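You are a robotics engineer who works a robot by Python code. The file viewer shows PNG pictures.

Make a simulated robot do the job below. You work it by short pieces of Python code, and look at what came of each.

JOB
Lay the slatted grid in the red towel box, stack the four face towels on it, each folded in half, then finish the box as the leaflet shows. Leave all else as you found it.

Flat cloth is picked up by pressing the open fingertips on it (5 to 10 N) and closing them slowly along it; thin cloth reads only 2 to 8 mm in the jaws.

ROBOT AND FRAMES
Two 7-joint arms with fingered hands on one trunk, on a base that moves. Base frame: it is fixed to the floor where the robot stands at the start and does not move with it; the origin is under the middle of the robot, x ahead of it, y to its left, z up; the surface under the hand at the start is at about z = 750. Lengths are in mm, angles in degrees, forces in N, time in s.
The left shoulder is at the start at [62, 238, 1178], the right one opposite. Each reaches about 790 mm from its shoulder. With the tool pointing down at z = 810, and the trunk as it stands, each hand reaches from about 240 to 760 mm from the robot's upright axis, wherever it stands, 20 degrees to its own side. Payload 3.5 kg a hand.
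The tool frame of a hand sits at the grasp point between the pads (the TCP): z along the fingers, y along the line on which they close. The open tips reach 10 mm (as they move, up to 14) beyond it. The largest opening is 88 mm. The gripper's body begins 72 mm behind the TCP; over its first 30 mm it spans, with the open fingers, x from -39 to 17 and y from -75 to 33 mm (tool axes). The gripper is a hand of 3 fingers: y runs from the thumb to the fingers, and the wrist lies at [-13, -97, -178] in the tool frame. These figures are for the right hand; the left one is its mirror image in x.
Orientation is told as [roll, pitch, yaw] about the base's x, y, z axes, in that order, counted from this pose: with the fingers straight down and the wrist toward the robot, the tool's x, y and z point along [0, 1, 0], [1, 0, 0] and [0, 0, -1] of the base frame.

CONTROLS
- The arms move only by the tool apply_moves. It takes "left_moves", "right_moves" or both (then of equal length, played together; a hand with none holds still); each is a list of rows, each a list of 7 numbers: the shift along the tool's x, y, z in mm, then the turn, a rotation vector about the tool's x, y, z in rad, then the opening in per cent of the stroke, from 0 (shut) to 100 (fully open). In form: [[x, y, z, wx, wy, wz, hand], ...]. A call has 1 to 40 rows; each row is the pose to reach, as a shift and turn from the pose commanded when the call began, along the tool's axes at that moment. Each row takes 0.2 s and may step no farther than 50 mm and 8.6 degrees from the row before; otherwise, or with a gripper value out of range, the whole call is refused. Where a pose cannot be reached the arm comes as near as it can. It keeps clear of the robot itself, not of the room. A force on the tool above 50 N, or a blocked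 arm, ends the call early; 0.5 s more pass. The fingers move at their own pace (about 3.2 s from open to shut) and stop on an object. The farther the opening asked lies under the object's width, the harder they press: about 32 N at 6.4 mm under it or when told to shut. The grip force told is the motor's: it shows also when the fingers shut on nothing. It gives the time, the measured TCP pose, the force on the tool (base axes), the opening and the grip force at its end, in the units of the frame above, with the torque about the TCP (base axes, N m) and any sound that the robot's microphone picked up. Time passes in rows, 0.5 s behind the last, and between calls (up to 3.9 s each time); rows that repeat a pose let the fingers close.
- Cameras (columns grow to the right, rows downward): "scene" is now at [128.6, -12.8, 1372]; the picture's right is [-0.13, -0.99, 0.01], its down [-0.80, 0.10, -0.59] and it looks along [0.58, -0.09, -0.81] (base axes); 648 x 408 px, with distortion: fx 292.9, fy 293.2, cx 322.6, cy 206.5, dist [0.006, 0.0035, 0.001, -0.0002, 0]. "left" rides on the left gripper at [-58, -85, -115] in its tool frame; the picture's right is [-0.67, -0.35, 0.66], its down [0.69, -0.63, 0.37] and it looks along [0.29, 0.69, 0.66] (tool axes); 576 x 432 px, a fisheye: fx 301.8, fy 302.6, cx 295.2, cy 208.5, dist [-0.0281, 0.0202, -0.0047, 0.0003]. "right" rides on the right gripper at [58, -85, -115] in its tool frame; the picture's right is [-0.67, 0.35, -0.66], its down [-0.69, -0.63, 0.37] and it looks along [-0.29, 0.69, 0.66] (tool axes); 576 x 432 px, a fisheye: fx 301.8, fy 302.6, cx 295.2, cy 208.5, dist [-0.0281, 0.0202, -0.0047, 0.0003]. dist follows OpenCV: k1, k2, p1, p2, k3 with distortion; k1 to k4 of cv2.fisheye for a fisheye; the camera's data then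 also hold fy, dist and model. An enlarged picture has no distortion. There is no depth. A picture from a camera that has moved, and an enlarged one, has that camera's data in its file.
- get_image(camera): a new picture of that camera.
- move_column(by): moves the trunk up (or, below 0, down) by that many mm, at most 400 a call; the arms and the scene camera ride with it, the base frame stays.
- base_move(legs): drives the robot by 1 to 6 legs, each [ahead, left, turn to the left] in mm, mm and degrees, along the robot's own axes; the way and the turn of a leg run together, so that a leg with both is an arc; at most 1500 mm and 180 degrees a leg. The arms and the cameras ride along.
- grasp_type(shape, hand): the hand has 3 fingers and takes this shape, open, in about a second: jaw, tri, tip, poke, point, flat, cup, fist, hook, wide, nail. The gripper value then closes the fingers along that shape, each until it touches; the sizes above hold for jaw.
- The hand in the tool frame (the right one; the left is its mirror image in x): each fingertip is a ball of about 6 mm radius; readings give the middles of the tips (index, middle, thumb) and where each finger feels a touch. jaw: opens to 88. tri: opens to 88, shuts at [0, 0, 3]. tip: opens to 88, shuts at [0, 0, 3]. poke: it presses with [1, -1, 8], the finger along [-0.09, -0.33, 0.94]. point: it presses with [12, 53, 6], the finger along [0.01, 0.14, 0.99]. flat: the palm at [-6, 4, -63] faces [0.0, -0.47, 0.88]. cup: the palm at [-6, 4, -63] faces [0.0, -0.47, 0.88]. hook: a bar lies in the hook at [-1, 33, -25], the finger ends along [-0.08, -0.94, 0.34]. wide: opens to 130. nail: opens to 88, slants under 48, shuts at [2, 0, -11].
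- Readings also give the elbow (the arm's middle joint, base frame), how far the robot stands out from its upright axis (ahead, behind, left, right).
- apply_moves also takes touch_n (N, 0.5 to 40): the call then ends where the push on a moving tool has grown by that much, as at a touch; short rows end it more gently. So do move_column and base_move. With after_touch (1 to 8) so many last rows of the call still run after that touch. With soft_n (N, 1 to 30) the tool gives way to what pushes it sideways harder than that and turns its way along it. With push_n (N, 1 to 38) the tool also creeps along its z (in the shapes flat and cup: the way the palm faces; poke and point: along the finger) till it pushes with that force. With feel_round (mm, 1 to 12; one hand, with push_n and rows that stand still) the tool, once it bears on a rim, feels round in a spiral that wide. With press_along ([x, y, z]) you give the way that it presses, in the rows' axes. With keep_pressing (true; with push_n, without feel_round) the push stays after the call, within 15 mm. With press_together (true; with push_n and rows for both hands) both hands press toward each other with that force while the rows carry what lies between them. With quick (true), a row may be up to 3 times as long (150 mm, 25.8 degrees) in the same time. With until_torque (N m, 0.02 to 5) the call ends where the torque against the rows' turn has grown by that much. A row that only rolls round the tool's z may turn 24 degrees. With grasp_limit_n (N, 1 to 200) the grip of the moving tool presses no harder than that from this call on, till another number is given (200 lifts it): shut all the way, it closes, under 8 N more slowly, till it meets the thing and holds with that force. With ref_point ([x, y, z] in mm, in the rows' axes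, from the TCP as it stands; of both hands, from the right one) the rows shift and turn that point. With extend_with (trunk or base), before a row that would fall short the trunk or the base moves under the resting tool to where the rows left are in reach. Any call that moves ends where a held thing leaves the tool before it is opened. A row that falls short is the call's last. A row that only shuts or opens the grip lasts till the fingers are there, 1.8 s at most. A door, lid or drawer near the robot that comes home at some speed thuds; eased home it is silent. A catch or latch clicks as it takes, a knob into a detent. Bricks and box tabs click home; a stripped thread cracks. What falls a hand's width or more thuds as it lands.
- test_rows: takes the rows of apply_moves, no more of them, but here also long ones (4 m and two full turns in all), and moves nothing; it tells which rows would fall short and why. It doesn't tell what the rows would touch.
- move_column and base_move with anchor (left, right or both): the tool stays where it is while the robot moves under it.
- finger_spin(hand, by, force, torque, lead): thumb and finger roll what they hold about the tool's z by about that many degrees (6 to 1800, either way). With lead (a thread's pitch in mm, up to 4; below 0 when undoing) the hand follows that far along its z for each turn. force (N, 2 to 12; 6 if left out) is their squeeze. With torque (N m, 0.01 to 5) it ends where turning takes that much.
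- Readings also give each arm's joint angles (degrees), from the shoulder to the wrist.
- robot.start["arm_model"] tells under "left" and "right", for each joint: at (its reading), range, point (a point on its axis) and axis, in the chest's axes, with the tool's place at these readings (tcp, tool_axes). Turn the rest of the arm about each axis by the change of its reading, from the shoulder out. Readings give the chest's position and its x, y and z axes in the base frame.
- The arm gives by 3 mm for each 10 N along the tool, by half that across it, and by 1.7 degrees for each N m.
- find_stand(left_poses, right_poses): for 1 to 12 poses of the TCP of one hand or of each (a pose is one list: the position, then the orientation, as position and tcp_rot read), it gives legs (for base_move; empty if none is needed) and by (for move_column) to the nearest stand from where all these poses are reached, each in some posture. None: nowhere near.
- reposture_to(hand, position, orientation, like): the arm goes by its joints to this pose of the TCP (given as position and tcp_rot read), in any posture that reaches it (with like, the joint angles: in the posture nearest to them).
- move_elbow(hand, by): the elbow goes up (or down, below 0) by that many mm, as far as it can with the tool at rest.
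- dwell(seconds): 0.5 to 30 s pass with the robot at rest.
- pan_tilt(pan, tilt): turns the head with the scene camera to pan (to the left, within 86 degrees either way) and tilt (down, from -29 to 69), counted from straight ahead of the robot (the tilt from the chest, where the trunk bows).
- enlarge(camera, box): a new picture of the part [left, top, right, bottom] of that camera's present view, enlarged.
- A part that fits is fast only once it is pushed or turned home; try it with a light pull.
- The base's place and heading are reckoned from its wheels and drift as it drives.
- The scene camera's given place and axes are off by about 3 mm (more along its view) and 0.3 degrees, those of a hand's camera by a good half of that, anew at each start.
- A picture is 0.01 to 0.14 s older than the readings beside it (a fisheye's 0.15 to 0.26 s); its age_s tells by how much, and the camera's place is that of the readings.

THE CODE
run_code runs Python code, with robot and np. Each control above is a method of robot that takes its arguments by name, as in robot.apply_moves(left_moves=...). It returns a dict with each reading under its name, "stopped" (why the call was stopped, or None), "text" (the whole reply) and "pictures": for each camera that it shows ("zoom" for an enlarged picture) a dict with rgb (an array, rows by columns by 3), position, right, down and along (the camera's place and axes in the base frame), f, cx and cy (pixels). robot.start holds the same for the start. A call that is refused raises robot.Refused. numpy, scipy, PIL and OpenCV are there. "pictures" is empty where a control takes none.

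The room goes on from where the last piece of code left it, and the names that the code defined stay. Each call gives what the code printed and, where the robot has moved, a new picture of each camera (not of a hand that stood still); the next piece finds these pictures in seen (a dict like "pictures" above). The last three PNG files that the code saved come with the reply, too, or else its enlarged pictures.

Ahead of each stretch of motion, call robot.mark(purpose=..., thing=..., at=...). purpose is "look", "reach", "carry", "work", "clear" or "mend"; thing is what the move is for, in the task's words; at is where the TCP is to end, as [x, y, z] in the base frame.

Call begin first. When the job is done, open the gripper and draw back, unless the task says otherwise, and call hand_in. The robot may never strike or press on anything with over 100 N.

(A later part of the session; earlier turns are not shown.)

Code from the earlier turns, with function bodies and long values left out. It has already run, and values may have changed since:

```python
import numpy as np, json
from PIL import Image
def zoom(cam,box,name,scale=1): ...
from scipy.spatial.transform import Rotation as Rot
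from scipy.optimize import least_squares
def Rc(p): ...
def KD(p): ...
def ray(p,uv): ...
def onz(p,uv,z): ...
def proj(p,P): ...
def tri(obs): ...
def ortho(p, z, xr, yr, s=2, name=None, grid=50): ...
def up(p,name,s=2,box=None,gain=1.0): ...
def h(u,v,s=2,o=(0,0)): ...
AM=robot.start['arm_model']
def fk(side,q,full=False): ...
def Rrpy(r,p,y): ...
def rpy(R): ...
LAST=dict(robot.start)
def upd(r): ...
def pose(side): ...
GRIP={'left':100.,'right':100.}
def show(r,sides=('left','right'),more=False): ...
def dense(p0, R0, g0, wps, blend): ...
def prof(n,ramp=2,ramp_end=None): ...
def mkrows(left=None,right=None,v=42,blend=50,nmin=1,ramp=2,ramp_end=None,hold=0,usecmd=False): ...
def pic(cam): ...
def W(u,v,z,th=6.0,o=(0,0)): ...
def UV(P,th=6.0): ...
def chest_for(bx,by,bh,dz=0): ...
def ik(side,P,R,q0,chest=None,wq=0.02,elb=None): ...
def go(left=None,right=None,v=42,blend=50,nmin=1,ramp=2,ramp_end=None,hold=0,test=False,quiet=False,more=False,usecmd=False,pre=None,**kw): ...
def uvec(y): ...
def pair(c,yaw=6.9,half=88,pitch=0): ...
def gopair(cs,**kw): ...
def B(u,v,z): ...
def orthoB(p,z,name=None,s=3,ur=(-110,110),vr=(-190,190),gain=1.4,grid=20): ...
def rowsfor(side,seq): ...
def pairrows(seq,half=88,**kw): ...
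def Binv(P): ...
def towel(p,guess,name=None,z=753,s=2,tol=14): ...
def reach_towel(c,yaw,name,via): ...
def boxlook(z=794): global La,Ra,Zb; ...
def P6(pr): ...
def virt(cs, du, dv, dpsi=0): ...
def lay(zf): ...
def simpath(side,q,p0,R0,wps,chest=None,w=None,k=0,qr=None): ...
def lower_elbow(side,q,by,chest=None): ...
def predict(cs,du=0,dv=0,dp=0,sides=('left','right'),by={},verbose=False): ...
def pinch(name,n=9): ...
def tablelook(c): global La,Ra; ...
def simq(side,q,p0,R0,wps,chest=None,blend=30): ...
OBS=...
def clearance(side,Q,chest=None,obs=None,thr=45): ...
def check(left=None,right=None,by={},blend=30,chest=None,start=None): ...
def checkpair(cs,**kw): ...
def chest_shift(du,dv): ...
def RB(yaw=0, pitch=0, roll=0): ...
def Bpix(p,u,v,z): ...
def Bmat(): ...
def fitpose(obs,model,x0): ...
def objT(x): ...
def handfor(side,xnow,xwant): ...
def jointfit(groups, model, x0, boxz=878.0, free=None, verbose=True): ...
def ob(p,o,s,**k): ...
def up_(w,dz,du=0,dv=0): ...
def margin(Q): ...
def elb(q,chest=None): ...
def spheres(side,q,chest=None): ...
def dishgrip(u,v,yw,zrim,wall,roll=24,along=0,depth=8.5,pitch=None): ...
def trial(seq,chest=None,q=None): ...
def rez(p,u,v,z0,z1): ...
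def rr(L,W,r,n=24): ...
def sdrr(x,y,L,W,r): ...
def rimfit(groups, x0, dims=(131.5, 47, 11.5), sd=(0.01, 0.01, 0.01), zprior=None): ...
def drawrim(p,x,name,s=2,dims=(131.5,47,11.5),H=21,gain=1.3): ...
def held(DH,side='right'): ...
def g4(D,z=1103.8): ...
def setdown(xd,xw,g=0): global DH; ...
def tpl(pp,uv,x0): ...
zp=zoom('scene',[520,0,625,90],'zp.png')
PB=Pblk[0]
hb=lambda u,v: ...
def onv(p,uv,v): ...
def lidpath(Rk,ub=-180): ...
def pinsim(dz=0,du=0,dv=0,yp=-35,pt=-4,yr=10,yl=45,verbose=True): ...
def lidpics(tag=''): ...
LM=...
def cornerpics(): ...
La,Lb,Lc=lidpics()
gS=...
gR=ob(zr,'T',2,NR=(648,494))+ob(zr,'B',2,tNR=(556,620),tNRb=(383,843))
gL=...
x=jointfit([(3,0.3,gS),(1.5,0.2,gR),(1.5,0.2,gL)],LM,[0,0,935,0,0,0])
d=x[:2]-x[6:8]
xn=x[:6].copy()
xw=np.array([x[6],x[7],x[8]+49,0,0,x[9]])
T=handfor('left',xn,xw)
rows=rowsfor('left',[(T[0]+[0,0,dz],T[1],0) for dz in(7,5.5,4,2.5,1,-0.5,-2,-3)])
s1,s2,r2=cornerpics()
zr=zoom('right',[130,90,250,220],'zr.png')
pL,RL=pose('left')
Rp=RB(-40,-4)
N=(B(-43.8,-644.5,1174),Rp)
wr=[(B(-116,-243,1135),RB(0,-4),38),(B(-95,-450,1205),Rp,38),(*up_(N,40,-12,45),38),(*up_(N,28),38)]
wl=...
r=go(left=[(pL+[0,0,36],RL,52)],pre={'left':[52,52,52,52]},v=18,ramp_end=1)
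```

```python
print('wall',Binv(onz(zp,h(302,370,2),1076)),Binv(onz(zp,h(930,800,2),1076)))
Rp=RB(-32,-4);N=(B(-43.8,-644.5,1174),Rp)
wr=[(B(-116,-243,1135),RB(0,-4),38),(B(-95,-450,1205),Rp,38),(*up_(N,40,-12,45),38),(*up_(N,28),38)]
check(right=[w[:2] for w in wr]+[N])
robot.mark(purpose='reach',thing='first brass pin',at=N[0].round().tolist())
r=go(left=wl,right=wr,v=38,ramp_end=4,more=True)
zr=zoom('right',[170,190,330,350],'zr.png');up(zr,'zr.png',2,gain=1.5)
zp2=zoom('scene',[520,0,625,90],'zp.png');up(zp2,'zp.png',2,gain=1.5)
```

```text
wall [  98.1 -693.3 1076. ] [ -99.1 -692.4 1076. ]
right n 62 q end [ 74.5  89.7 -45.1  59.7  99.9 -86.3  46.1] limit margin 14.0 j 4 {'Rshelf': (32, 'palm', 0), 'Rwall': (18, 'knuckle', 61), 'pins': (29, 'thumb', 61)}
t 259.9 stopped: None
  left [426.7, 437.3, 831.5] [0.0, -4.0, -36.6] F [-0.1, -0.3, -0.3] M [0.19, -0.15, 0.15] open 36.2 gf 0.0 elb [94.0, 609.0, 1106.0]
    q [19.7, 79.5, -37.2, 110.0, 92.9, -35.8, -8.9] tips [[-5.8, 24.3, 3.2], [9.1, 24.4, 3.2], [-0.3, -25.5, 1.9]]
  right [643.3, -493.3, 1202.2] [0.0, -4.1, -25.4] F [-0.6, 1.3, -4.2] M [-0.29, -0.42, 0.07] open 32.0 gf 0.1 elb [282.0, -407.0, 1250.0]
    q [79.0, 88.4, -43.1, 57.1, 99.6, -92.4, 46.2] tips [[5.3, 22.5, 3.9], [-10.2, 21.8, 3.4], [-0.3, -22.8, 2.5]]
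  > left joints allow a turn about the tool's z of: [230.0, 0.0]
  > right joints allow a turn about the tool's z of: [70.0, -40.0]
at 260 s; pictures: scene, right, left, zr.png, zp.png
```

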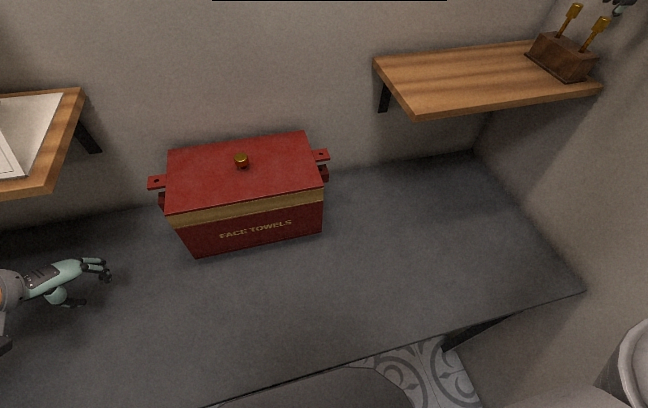

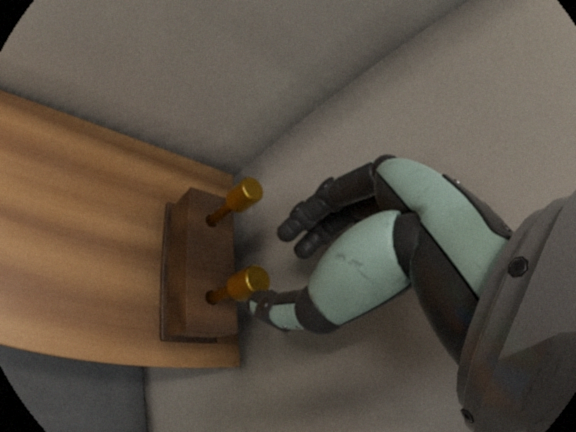

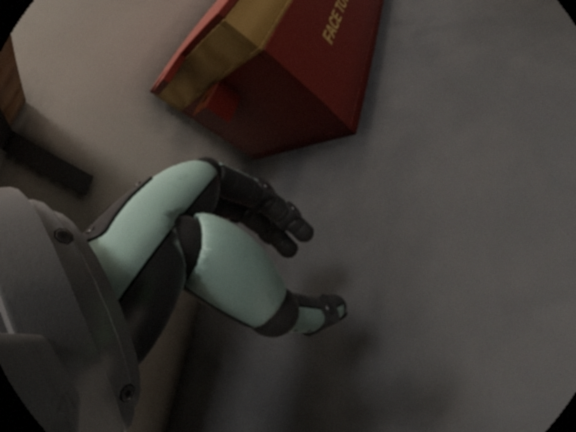

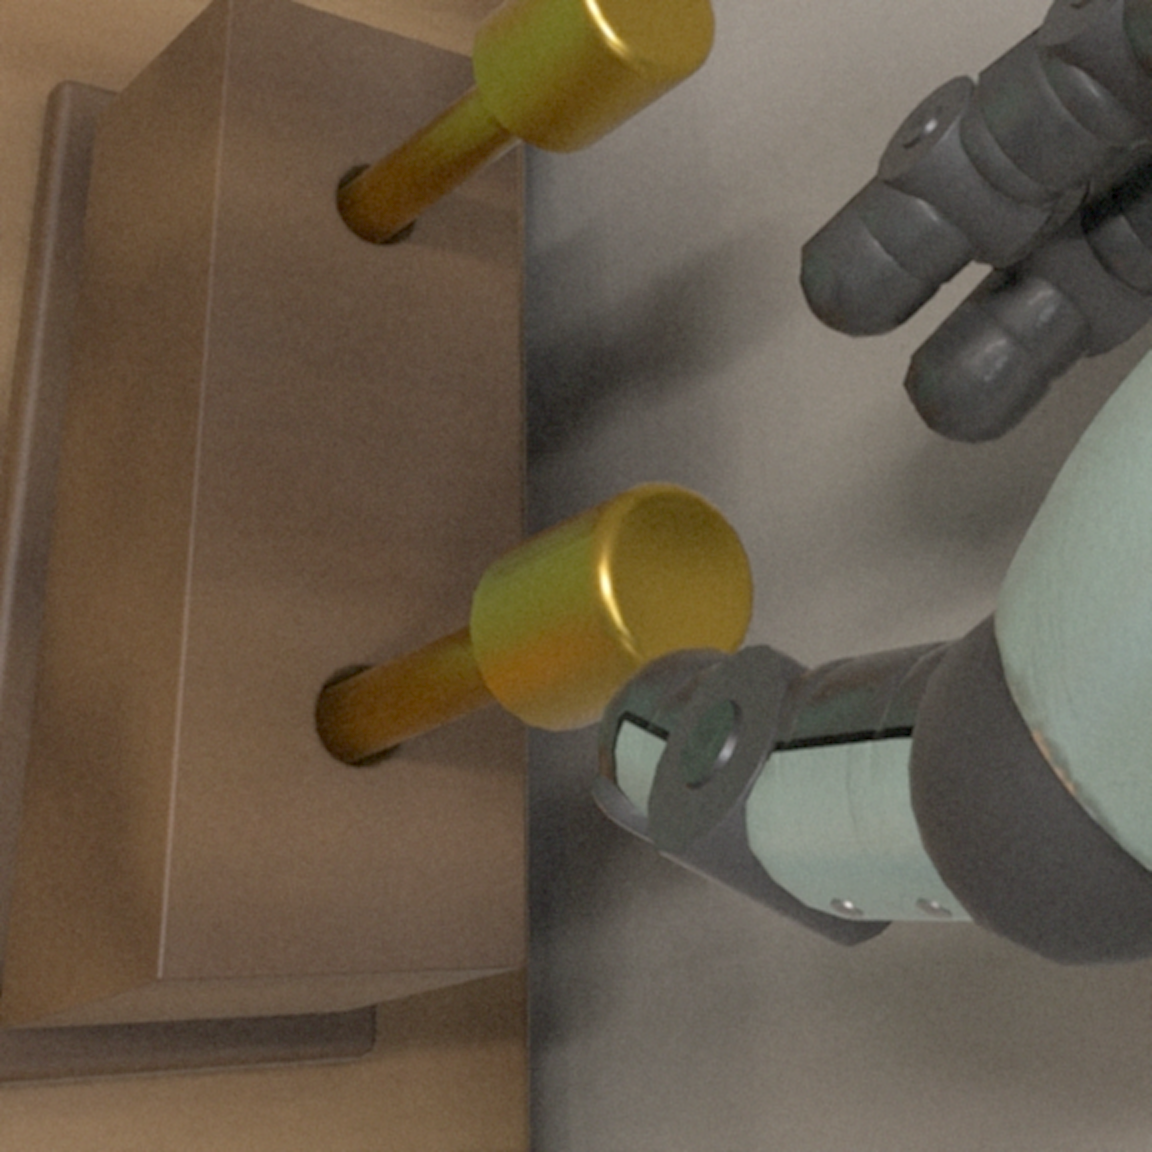

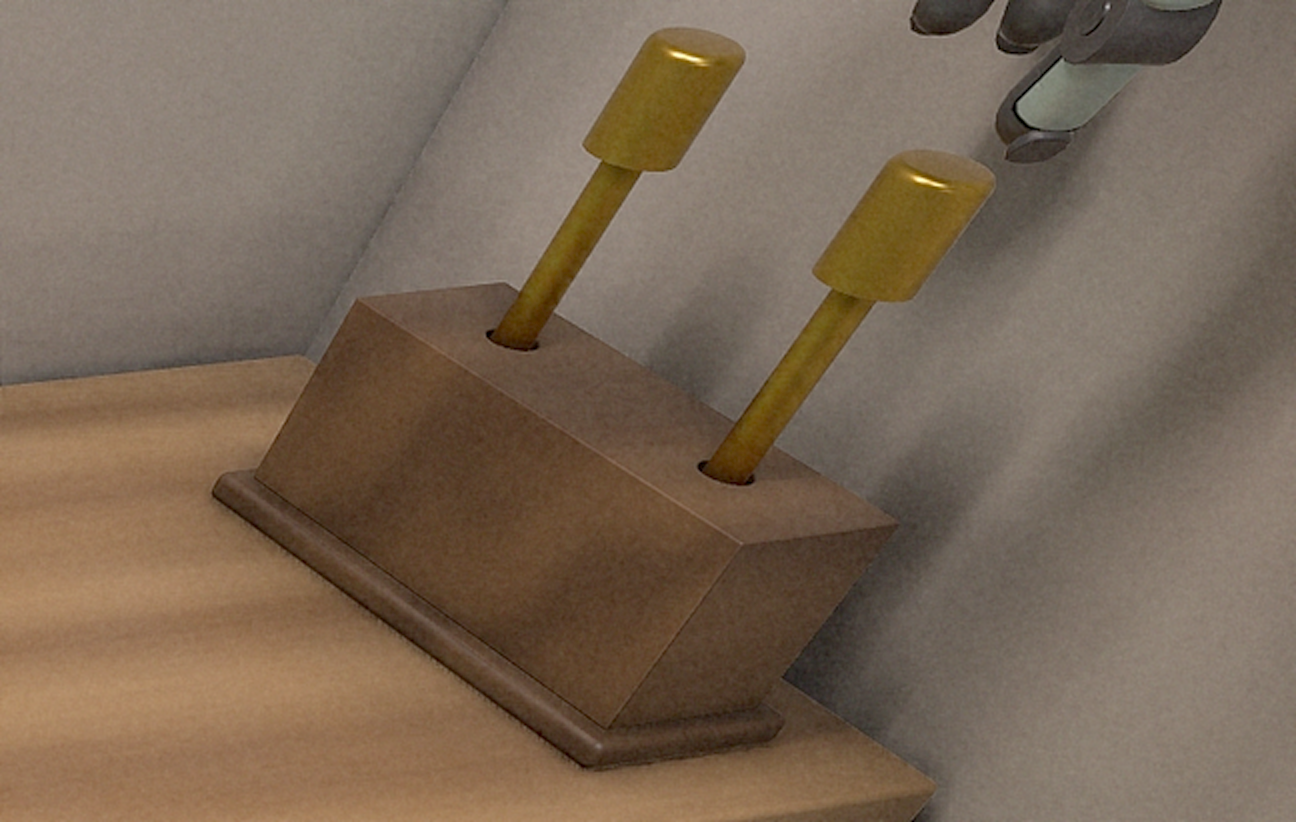

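```python
for nm,o in dict(Hn=[(zr,h(362,715,2)),(PB,hb(505,643))],NL=[(zr,h(161,977,2)),(PB,hb(400,335))],FL=[(zr,h(231,0,2)),(PB,hb(1018,640))]).items():
    X,e=tri(o);print(nm,Binv(X),e)
for z in(1122,1124,1126): print(z,[Binv(onz(zr,h(*q_,2),z))[:2].round(1).tolist() for q_ in((362,715),(376,204))])
for z in(1176,1178,1180,1182): print(z,[Binv(onz(zr,h(*q_,2),z))[:2].round(1).tolist() for q_ in((678,577),(655,12))])
for nm,o in dict(top=[(zr,h(678,577,2)),(zp2,h(941,170,2))],hole=[(zr,h(362,715,2)),(zp2,h(726,473,2))],ftop=[(zr,h(655,12,2)),(zp2,h(695,46,2))]).items():
    X,e=tri(o);print(nm,Binv(X),e)
orthoB(zr,1178,'o1.png',s=10,ur=(-70,30),vr=(-675,-605),grid=5,gain=1.5)
```

```text
Hn [ -47.9 -642.3 1129.4] [0.6, 0.6]
NL [ -72.3 -623.4 1130.5] [0.3, 0.3]
FL [  32.6 -623.  1128.5] [0.2, 0.2]
1122 [[-45.9, -646.9], [14.9, -646.2]]
1124 [[-46.4, -645.8], [13.8, -645.1]]
1126 [[-46.9, -644.8], [12.6, -644.0]]
1176 [[-45.3, -648.5], [14.9, -648.5]]
1178 [[-46.0, -646.9], [13.3, -647.0]]
1180 [[-46.7, -645.4], [11.7, -645.4]]
1182 [[-47.4, -643.9], [10.1, -643.9]]
top [ -45.  -649.5 1174.8] [0.2, 0.2]
hole [ -45.7 -648.6 1119.5] [0.5, 0.5]
ftop [  15.9 -649.7 1174.5] [0.2, 0.2]
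at 260 s; pictures: o1.png
```

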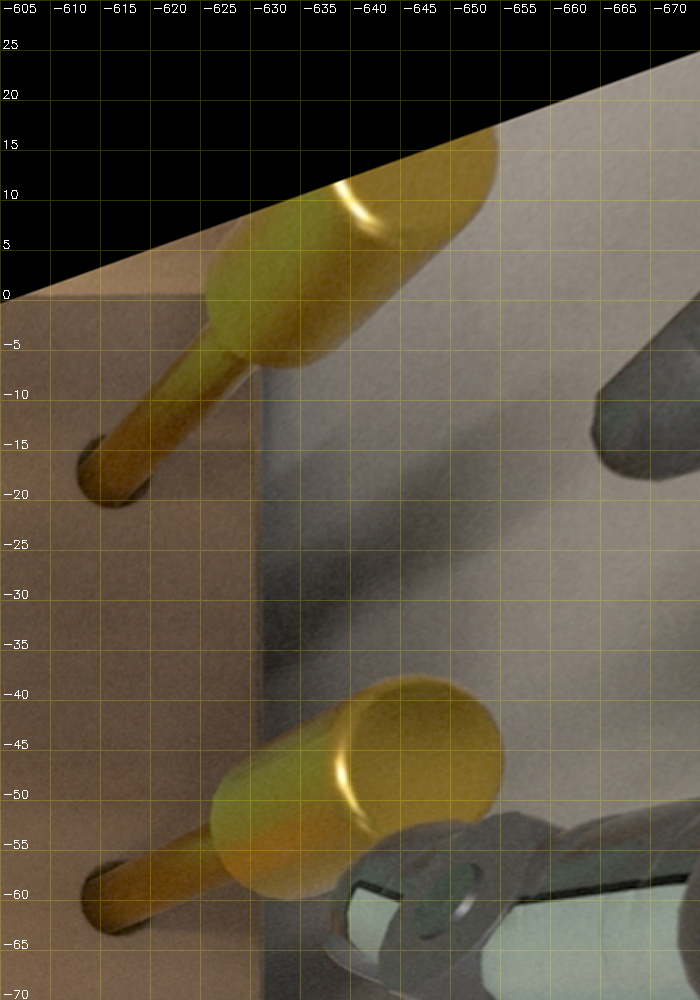

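```python
def pingrip(u,v,Rp,z=1170.3): return (B(u,v,z)-Rp@np.array([-1.8,1.2,2.8]),Rp)
N=pingrip(-46.3,-646.2,Rp);print(Binv(N[0]))
rows=rowsfor('right',[(N[0]+[0,0,dz],N[1],gr) for dz,gr in((25,38),(17,36),(9,33),(3,30),(0,24),(0,0),(0,0),(0,0))])
r=upd(robot.apply_moves(right_moves=rows,grasp_limit_n=12));GRIP['right']=0;show(r,['right'],True)
def pinpic(name='zr.png'):
    z_=zoom('right',[170,210,330,370],name);up(z_,name,2,gain=1.5);return z_
zr0=pinpic()
zp2=zoom('scene',[520,0,625,90],'zp.png');up(zp2,'zp.png',2,gain=1.5)
```

```text
[ -46.5 -643.9 1173. ]
t 262.9 stopped: None
  right [642.1, -493.7, 1173.3] [0.0, -4.1, -25.4] F [0.5, -0.5, -1.5] M [-0.01, -0.05, 0.34] open 12.8 gf 8.3 elb [271.0, -415.0, 1242.0]
    q [72.8, 90.6, -43.2, 61.5, 99.9, -86.9, 47.2] tips [[5.1, 11.5, 2.5], [-8.7, 10.1, 2.9], [1.6, -13.6, 2.0]]
  > right_touch: [[3.2, 8.1, 1.7], [-6.2, 7.2, 3.0], [1.0, -9.3, 3.1]]
  > right joints allow a turn about the tool's z of: [80.0, -40.0]
at 263 s; pictures: scene, right, zr.png, zp.png
```

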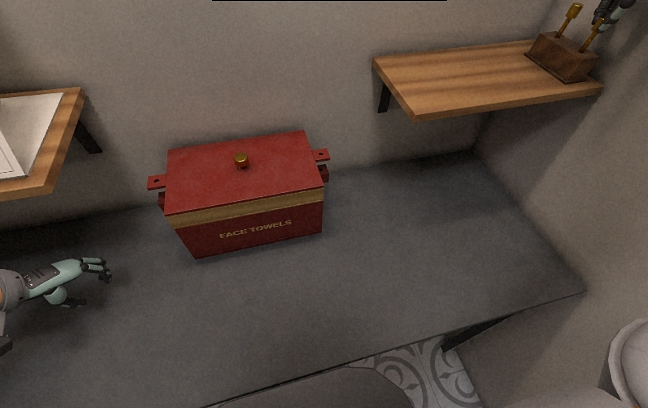

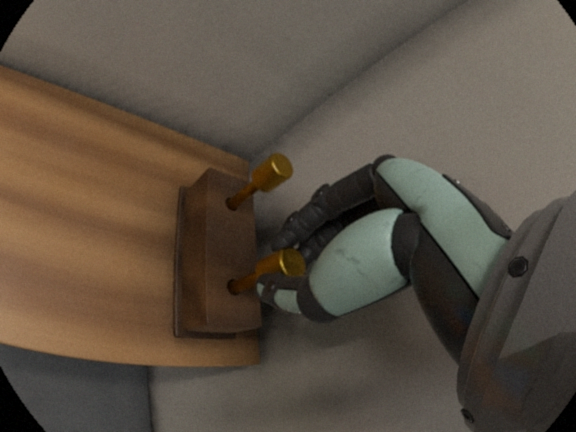

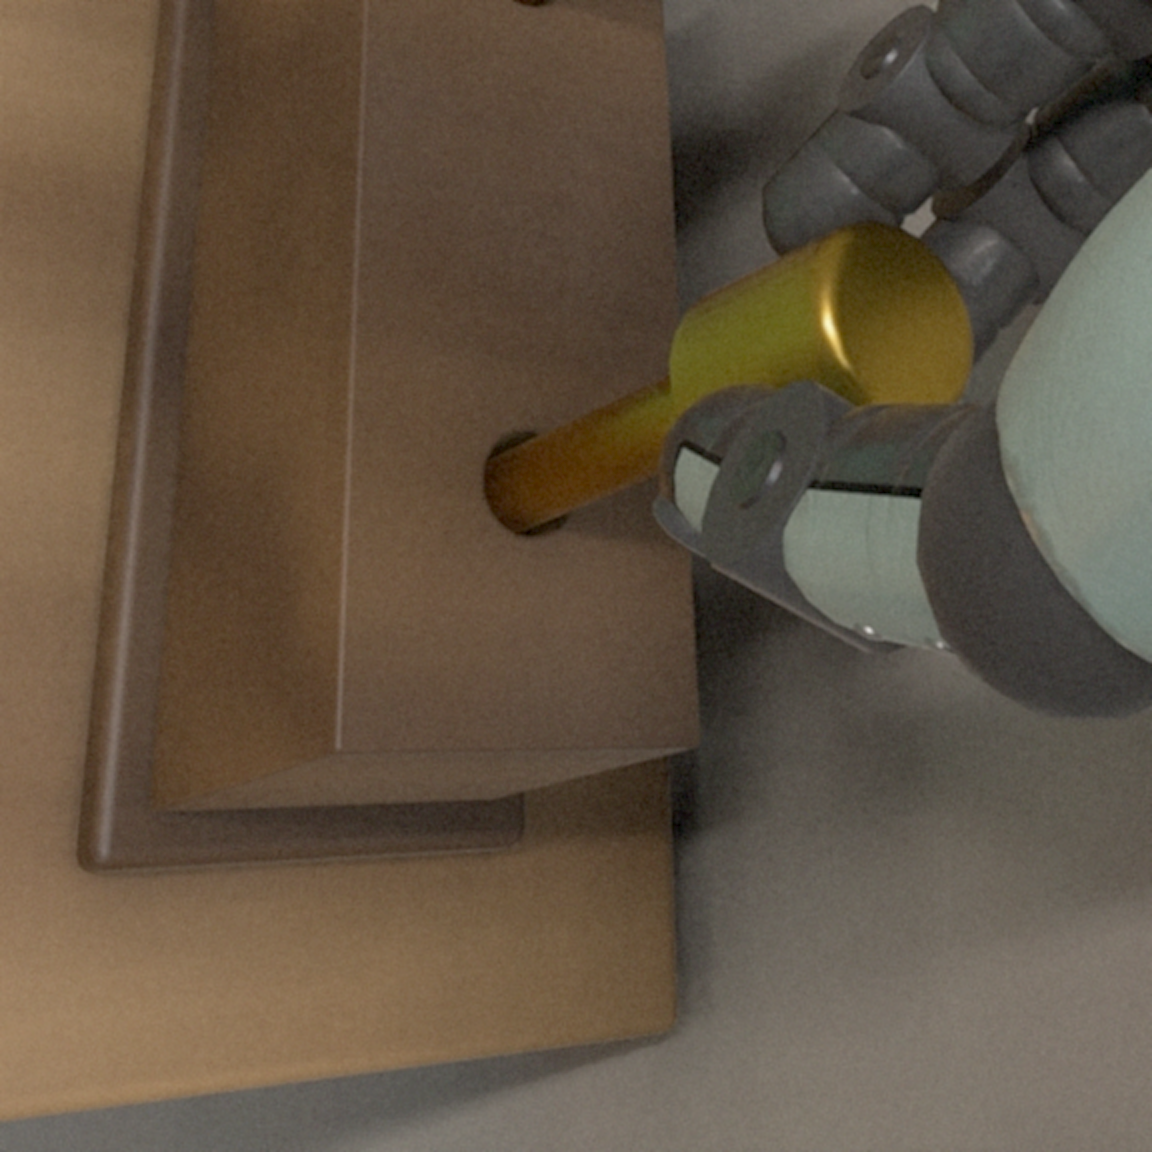

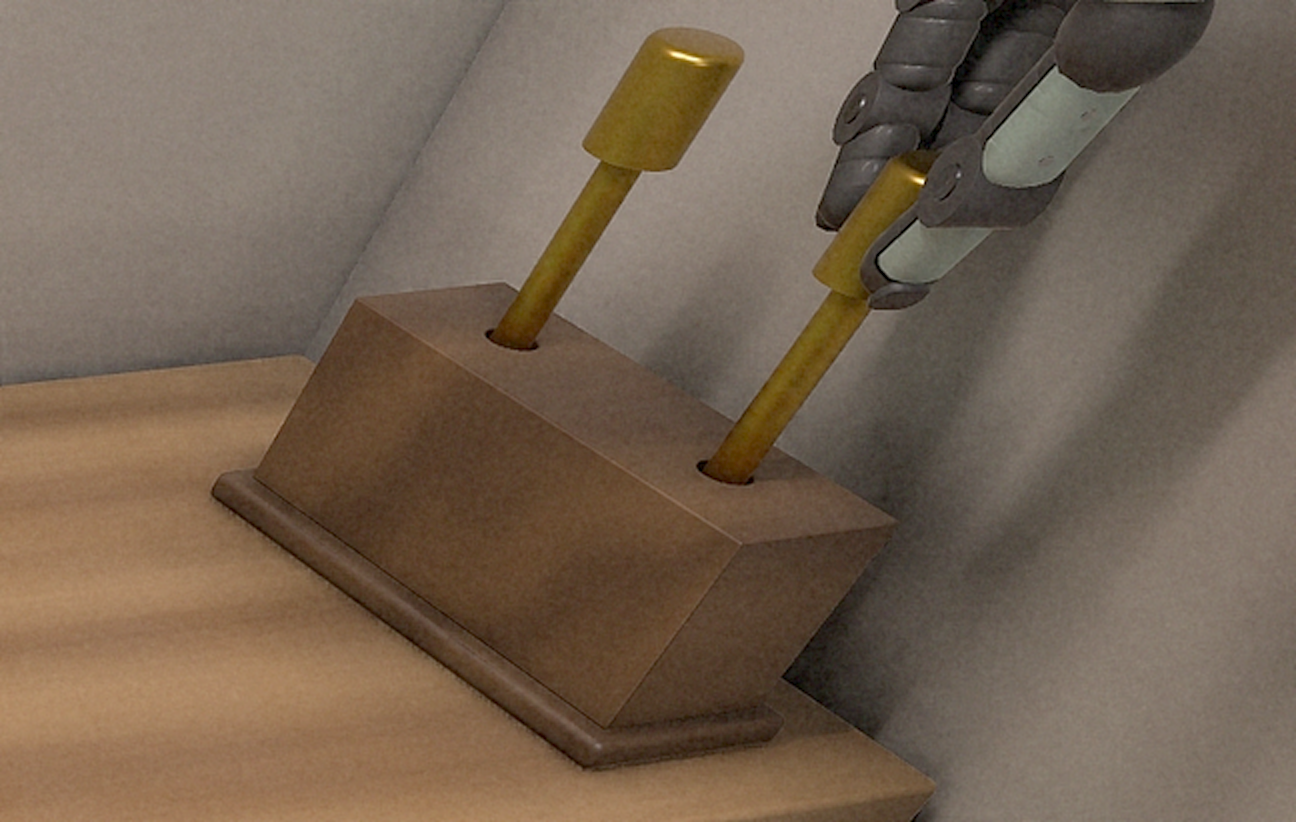

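```python
PIN0=(B(-46.3,-646.2,1179),*pose('right'))
robot.mark(purpose='carry',thing='first brass pin',at=B(3,-169,941).round().tolist())
p,R=pose('right')
r=go(right=[(p+[0,0,54],R,0)],v=10,ramp=2,ramp_end=1,more=True)
zr1=pinpic()
zp2=zoom('scene',[520,0,625,90],'zp.png');up(zp2,'zp.png',2,gain=1.5)
```

```text
t 264.7 stopped: None
  right [641.9, -493.9, 1227.3] [0.0, -4.0, -25.4] F [0.6, 1.1, -5.5] M [-0.29, -0.3, 0.06] open 12.0 gf 12.1 elb [292.0, -398.0, 1258.0]
    q [84.0, 86.4, -42.1, 52.8, 98.6, -97.3, 45.3] tips [[5.3, 11.0, 2.8], [-9.8, 8.9, 3.5], [-0.4, -13.2, 2.7]]
  > right_touch: [[3.4, 8.2, 1.2], [-6.8, 6.6, 3.0], [-0.5, -8.4, 1.8]]
  > right joints allow a turn about the tool's z of: [60.0, -30.0]
at 265 s; pictures: scene, right, zr.png, zp.png
```

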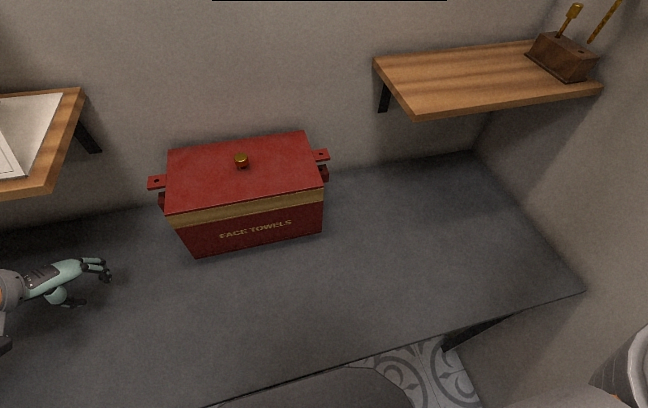

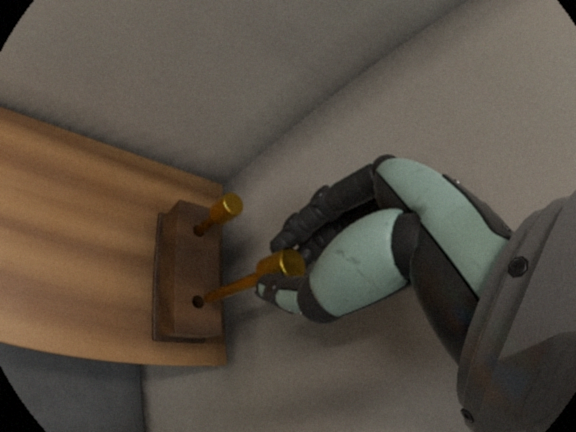

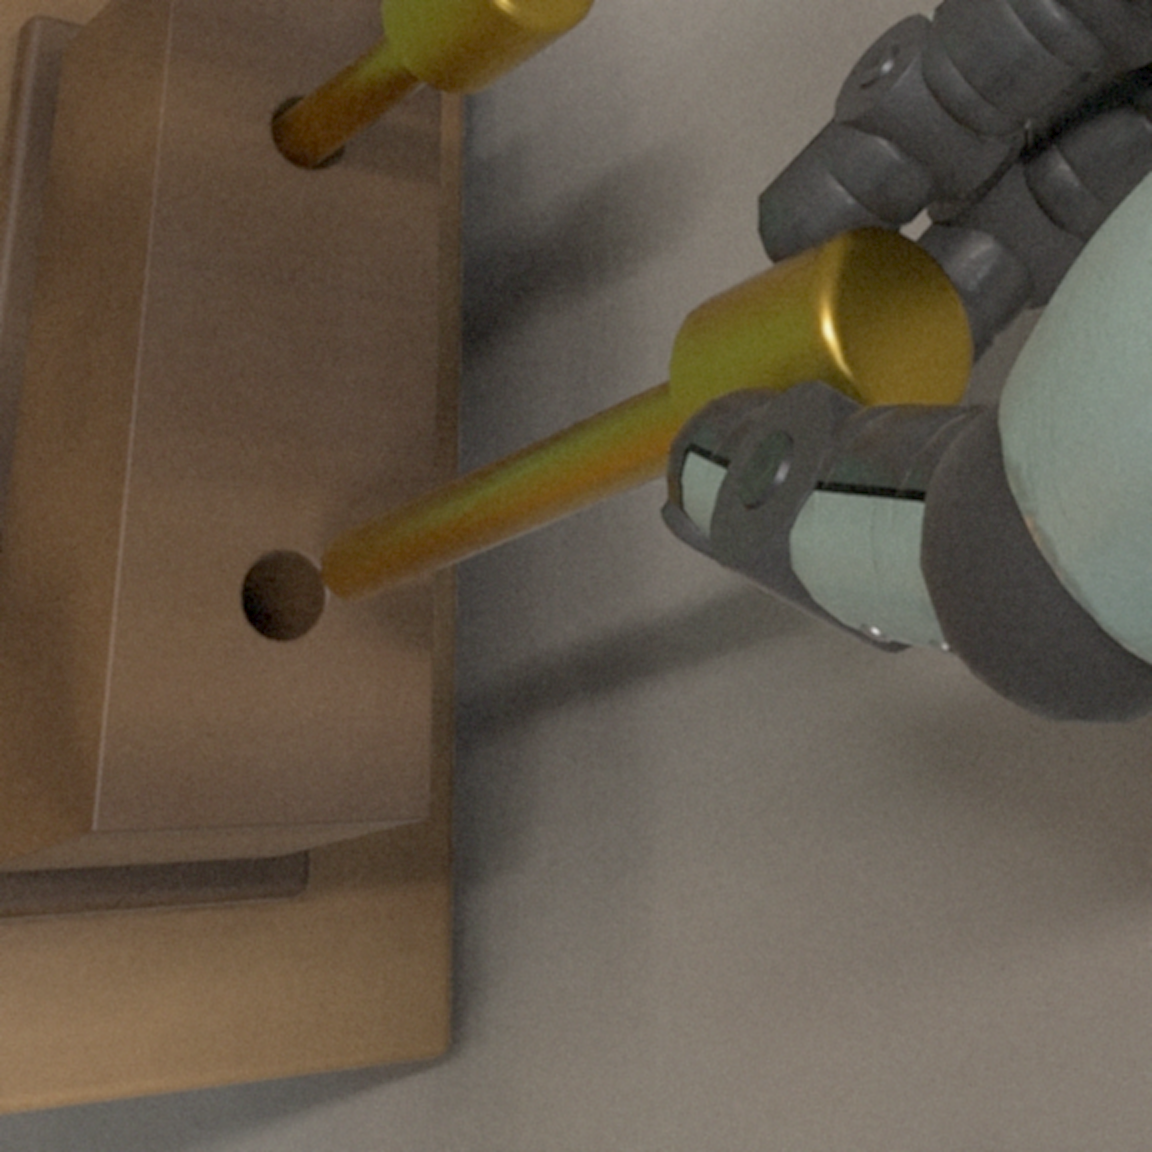

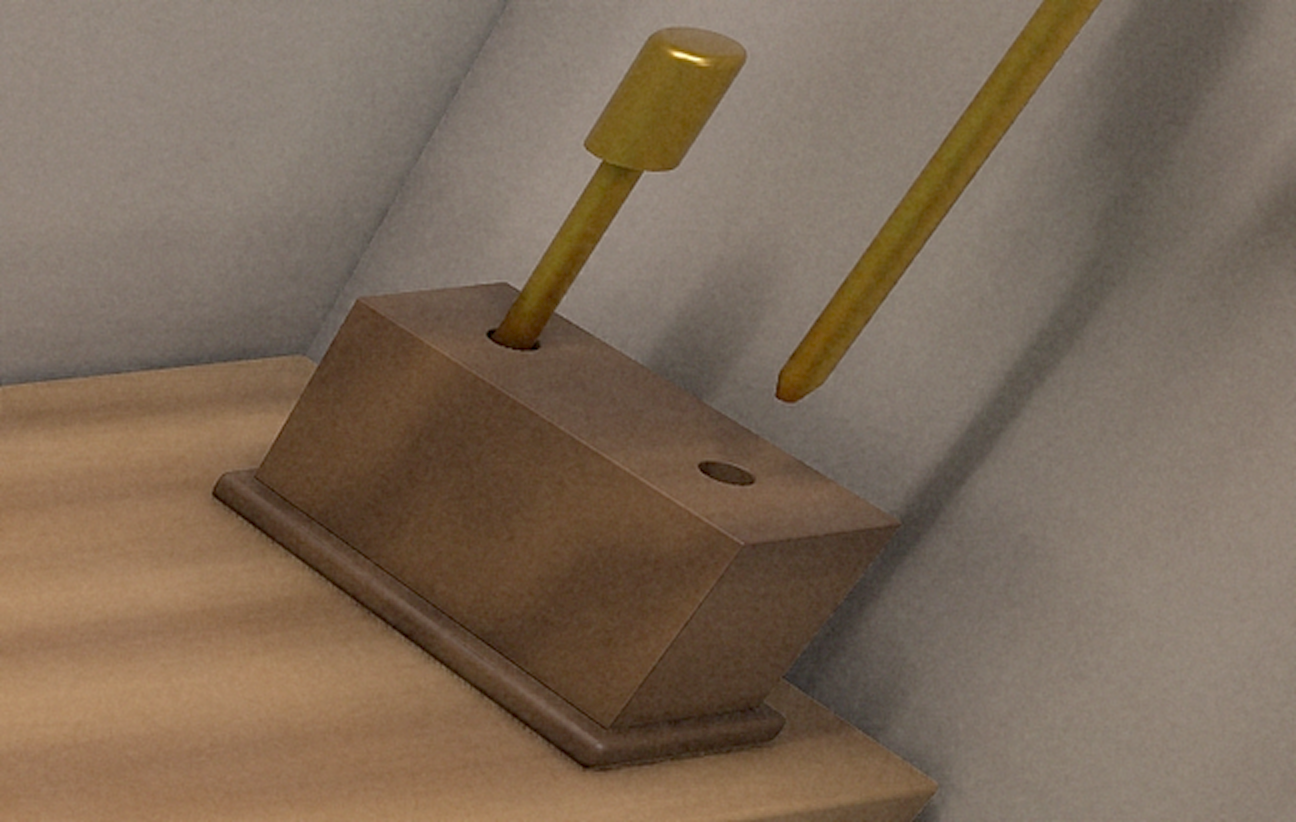

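```python
def raydist(p,uv,P,ax=np.array([0,0,1.])):
    d=ray(p,uv);n=np.cross(d,ax);n/=np.linalg.norm(n);A=np.c_[d,-ax,n];s=np.linalg.solve(A,P-p['position']);return round(float(s[2]),2),round(float(s[1]),2)
Hs=onz(zp2,h(726,473,2),1120);Hh=onz(zr1,h(283,595,2),1124);print(Binv(Hs),Binv(Hh))
print('scene tip',raydist(zp2,h(786,396,2),Hs),'edges',[raydist(zp2,h(*q_,2),Hs) for q_ in((781,372),(824,383),(1043,0),(1101,0))])
print('hand tip',raydist(zr1,h(321,580,2),Hh),'edges',[raydist(zr1,h(*q_,2),Hh) for q_ in((345,532),(370,595),(660,386),(660,476))],'head',[raydist(zr1,h(*q_,2),Hh) for q_ in((705,301),(840,234),(670,375),(971,350))])
```

```text
[ -46.9 -647.5 1120. ] [ -46.6 -647.1 1124. ]
scene tip (-0.71, 15.27) edges [(2.61, 18.77), (-4.95, 19.09), (3.04, 82.23), (-4.74, 84.09)]
hand tip (-0.2, 9.31) edges [(3.63, 17.98), (-3.92, 18.37), (3.49, 78.08), (-4.11, 73.28)] head [(8.64, 88.84), (8.57, 107.3), (4.01, 80.01), (-4.37, 115.03)]
at 265 s; pictures: none, as the robot has not moved
```

```python
pP,RP=pose('right')
tipB=Hh+[0,0,16]+Bmat()@np.array([-0.3,-0.3,0]);TIP=RP.T@(tipB-pP);AX=RP.T@np.array([0,0,1.]);print(TIP,AX)
def pinat(u,v,ztip,yaw,R0=None):
    R=Rot.from_euler('z',yaw,degrees=True).as_matrix()@(RP if R0 is None else R0);return (B(u,v,ztip)-R@TIP,R)
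OBS['pins']=((5,-655,1125),(22,-637,1181))
for dy in(42,52,62):
    H0=pinat(4.1,-169.3,934,dy);H1=pinat(4.1,-169.3,854,dy)
    way=[(B(-46,-560,1227),pinat(0,0,0,dy*0.15)[1],0),(B(-25,-275,1202),pinat(0,0,0,dy*0.8)[1],0),(*up_(H0,85,0,-4),0),(*H0,0)]
    print(dy,rpy(H0[1]),end=' ');check(right=[w[:2] for w in way]+[H1])
```

```text
[-3.1 -4.6 87.2] [ 0.   0.1 -1. ]
42 [ 0.  -4.  16.6] right n 69 q end [ 64.7  51.3 -55.6  98.7  66.2 -77.9  74.4] limit margin 43.0 j 4 {'Rwall': (19, 'knuckle', 0), 'Rshelf': (26, 'fore', 68)}
52 [ 0.  -4.  26.6] right n 69 q end [ 61.9  51.7 -51.5  97.2  70.1 -72.   57.8] limit margin 45.0 j 4 {'Rwall': (19, 'knuckle', 0), 'Rshelf': (17, 'fore', 68)}
62 [ 0.  -4.  36.6] right n 69 q end [ 59.8  51.4 -47.7  94.7  76.8 -68.2  40.6] limit margin 48.0 j 4 {'Rwall': (19, 'knuckle', 0), 'Rshelf': (3, 'fore', 68)}
at 265 s; pictures: none, as the robot has not moved
```

```python
dy=44;H0=pinat(4.1,-169.3,934,dy)
way=[(B(-46,-560,1227),pinat(0,0,0,dy*0.15)[1],0),(B(-25,-275,1202),pinat(0,0,0,dy*0.8)[1],0),(*up_(H0,85,0,-4),0),(*H0,0)]
r=go(right=way,v=38,ramp=2,ramp_end=4,more=True)
zr2=pinpic()
zs=zoom('scene',[300,110,350,190],'zs.png');up(zs,'zs.png',2,gain=1.5)
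```

```text
t 269.5 stopped: None
  right [637.2, -13.6, 1022.5] [-0.1, -3.9, 18.5] F [-0.2, 1.4, -3.7] M [-0.11, -0.13, 0.17] open 10.6 gf 12.0 elb [389.0, -305.0, 1153.0]
    q [73.9, 55.7, -54.2, 100.7, 79.4, -84.1, 73.4] tips [[5.0, 10.4, 3.2], [-9.5, 8.5, 4.0], [-1.3, -13.2, 2.8]]
  > right_touch: [[3.2, 7.2, 1.9], [-8.5, 5.5, 2.9], [-1.2, -8.7, 2.6]]
  > right joints allow a turn about the tool's z of: [110.0, -120.0]
at 270 s; pictures: scene, right, zr.png, zs.png
```

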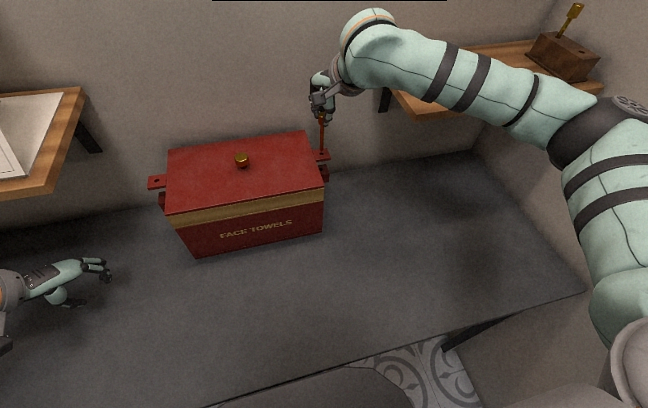

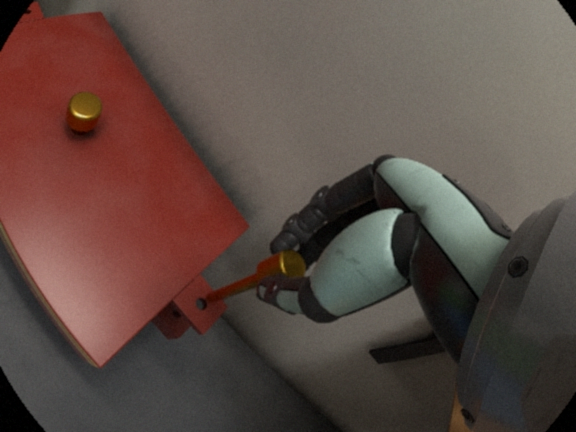

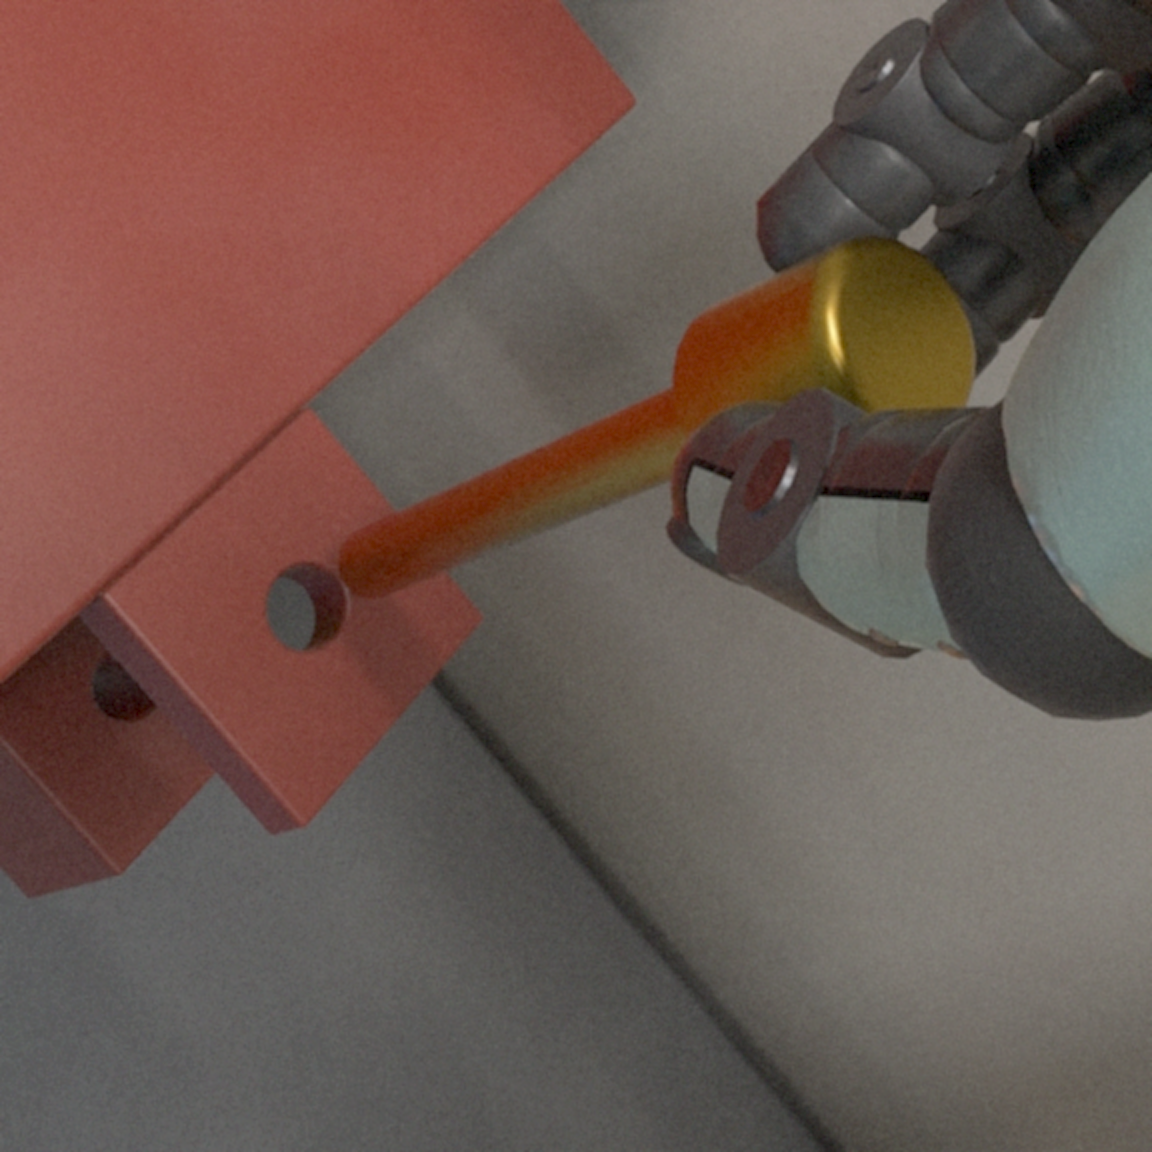

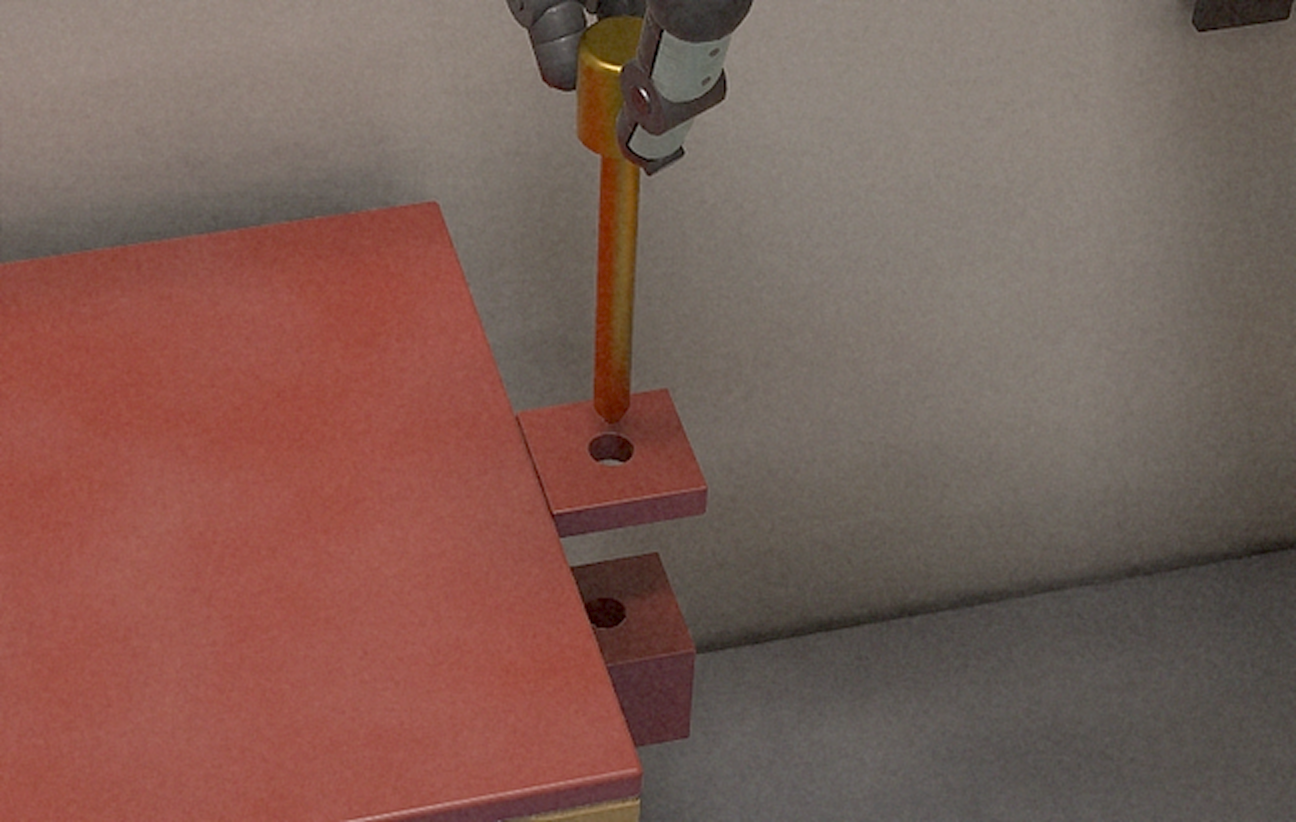

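```python
def pinfit(zr_,tipx,top,ref=None):
    # pin's tip and top in tool axes, from their shift in the hand picture against the straight-hanging reference
    p,R=pose('right');o=R.T@(zr_['position']-p)
    def at(uv,zt): d=R.T@ray(zr_,uv);return o+d*(zt-o@(-AX))/(d@(-AX))
    T0=TIP;H0_=TIP+AX*93
    dt=at(h(*tipx,2),T0@(-AX))-at(h(321,580,2),T0@(-AX));dh=at(h(*top,2),H0_@(-AX))-at(h(893,322,2),H0_@(-AX))
    return T0+dt,H0_+dh
tp,hd=pinfit(zr2,(339,570),(897,332));p,R=pose('right')
print('tip',Binv(p+R@tp),'top',Binv(p+R@hd))
Hu=onz(zr2,h(307,606,2),927);Hl=onz(zr2,h(127,687,2),878);print('holes',Binv(Hu),Binv(Hl))
Hs=onz(zs,h(611,449,2),927);Hs2=onz(zs,h(606,612,2),878);print(Binv(Hs),Binv(Hs2))
print('scene tip',raydist(zs,h(612,419,2),Hs),'edges',[raydist(zs,h(*q_,2),Hs) for q_ in((594,400),(630,400),(601,165),(638,175))],'top',raydist(zs,h(620,42,2),Hs))
print('hand',[raydist(zr2,h(*q_,2),Hu) for q_ in((339,570),(362,527),(388,594),(670,392),(670,481))])
```

```text
tip [   7.9 -169.9  935.2] top [   5.4 -169.8 1028.2]
holes [   3.  -170.9  927. ] [   2.2 -171.2  878. ]
[   0.3 -168.3  927. ] [  -0.4 -168.3  878. ]
scene tip (0.02, 8.52) edges [(3.94, 13.65), (-3.59, 14.04), (3.96, 73.83), (-3.26, 71.81)] top (1.13, 101.91)
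hand [(2.29, 9.23), (5.57, 17.07), (-2.21, 17.24), (5.0, 73.48), (-2.39, 68.82)]
at 270 s; pictures: none, as the robot has not moved
```

```python
LM.update(bHR=(-0.5,-167.7,-49),bRNo=(-16.1,-184.6,-49),bRFo=(15.1,-184.6,-49),bHL=(0,167,-49),bLNo=(-15.6,183.5,-49),bLFo=(15.6,183.5,-49))
def regfit(views,pinobs,x0=(3,-2,927,0),L=(93,3)):
    # views: [(pic,{name:uv})]; first one is the reference. pinobs: [(view index,kind,uv)], kind: top, tip, ext, edge, hedge
    nv=len(views)
    def f(x,parts=False):
        c=B(*x[:3]);Rl=Bmat()@Rot.from_euler('z',x[3],degrees=True).as_matrix();tip=B(*x[4:7]);top=B(*x[7:10]);ax=(top-tip)/np.linalg.norm(top-tip);e=[];res=[]
        def cam(i,uv):
            p=views[i][0];o=p['position']+(x[10+6*(i-1):13+6*(i-1)] if i else 0);d=ray(p,h(*uv,2))
            if i: d=Rot.from_rotvec(np.radians(x[13+6*(i-1):16+6*(i-1)])).apply(d)
            return o,d
        for i,(p,ob_) in enumerate(views):
            for nm,uv in ob_.items():
                o,d=cam(i,uv);v=c+Rl@np.array(LM[nm])-o;r_=v-d*(v@d);e+=list(r_/(0.3 if nm[0]!='b' else 0.6));res.append((i,nm,round(float(np.linalg.norm(r_)),1)))
            if i: e+=list(x[10+6*(i-1):13+6*(i-1)]/4)+list(x[13+6*(i-1):16+6*(i-1)]/0.3)
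        for i,k,uv in pinobs:
            o,d=cam(i,uv)
            if k in('top','tip','ext'):
                P=top if k=='top' else tip
                if k=='ext':
                    w=-(d-ax*(d@ax));w/=np.linalg.norm(w);el=np.degrees(np.arccos(abs(d@ax)));P=tip+2.1*w if el>21 else tip+3.8*w+4.5*ax
                v=P-o;r_=v-d*(v@d);e+=list(r_/0.4);res.append((i,k,round(float(np.linalg.norm(r_)),1)))
            else:
                n=np.cross(d,ax);n/=np.linalg.norm(n);r_=abs((tip-o)@n)-(3.78 if k=='edge' else 8.3);e.append(r_/0.25);res.append((i,k,round(float(r_),1)))
        e.append((np.linalg.norm(top-tip)-L[0])/L[1])
        return res if parts else np.array(e)
    p,R=pose('right');s=least_squares(f,np.r_[x0,Binv(p+R@TIP),Binv(p+R@(TIP+93*AX)),np.zeros(6*(nv-1))]);x=s.x
    c=B(*x[:3]);Rl=Bmat()@Rot.from_euler('z',x[3],degrees=True).as_matrix()
    print('lid',x[:4].round(1).tolist(),'tip',x[4:7].round(1).tolist(),'top',x[7:10].round(1).tolist(),'L',np.linalg.norm(x[4:7]-x[7:10]).round(1),'cams',x[10:].round(1).tolist());print(f(x,True))
    return x,{k:Binv(c+Rl@np.array(LM[k])) for k in('HR','HL')}
vR=dict(HR=(307,606),RFo=(483,616),RNo=(305,824),RNi=(102,597),RFi=(312,408),FR=(637,102),bRNo=(124,872),bHR=(127,687))
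vS=dict(HR=(611,449),RFo=(668,389),RNo=(707,488),RFi=(519,412),RNi=(554,513),FR=(438,202),NR=(642,770),bRFo=(657,553),bRNo=(695,652),bHR=(606,612))
po=[(0,'top',(897,332)),(0,'ext',(339,572)),(0,'edge',(362,527)),(0,'edge',(388,594)),(0,'edge',(670,392)),(0,'edge',(670,481)),(1,'top',(618,40)),(1,'ext',(612,424)),(1,'edge',(594,400)),(1,'edge',(630,400)),(1,'edge',(601,165)),(1,'edge',(638,175))]
xr,HH=regfit([(zr2,vR),(zs,vS)],po);print(HH['HR'],Binv(pose('right')[0]))
zq=zoom('scene',[310,138,335,168],'zq.png');up(zq,'zq.png',2,gain=1.5)
```

```text
lid [1.5, -3.0, 929.1, 0.2] tip [6.8, -170.9, 934.1] top [2.4, -169.0, 1030.7] L 96.7 cams [2.2, -0.8, -1.2, -0.3, -0.2, 0.2]
[(0, 'HR', 0.1), (0, 'RFo', 0.2), (0, 'RNo', 0.2), (0, 'RNi', 0.6), (0, 'RFi', 0.6), (0, 'FR', 0.1), (0, 'bRNo', 0.9), (0, 'bHR', 0.2), (1, 'HR', 0.4), (1, 'RFo', 0.1), (1, 'RNo', 0.2), (1, 'RFi', 0.4), (1, 'RNi', 0.1), (1, 'FR', 0.3), (1, 'NR', 0.3), (1, 'bRFo', 0.9), (1, 'bRNo', 0.9), (1, 'bHR', 0.3), (0, 'top', 0.4), (0, 'ext', 0.8), (0, 'edge', 0.6), (0, 'edge', -0.1), (0, 'edge', -0.2), (0, 'edge', 0.1), (1, 'top', 1.0), (1, 'ext', 0.5), (1, 'edge', -0.3), (1, 'edge', 0.3), (1, 'edge', -0.3), (1, 'edge', 0.0)]
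[   2.  -170.5  929.1] [   3.6 -166.3 1022.5]
at 270 s; pictures: zq.png
```

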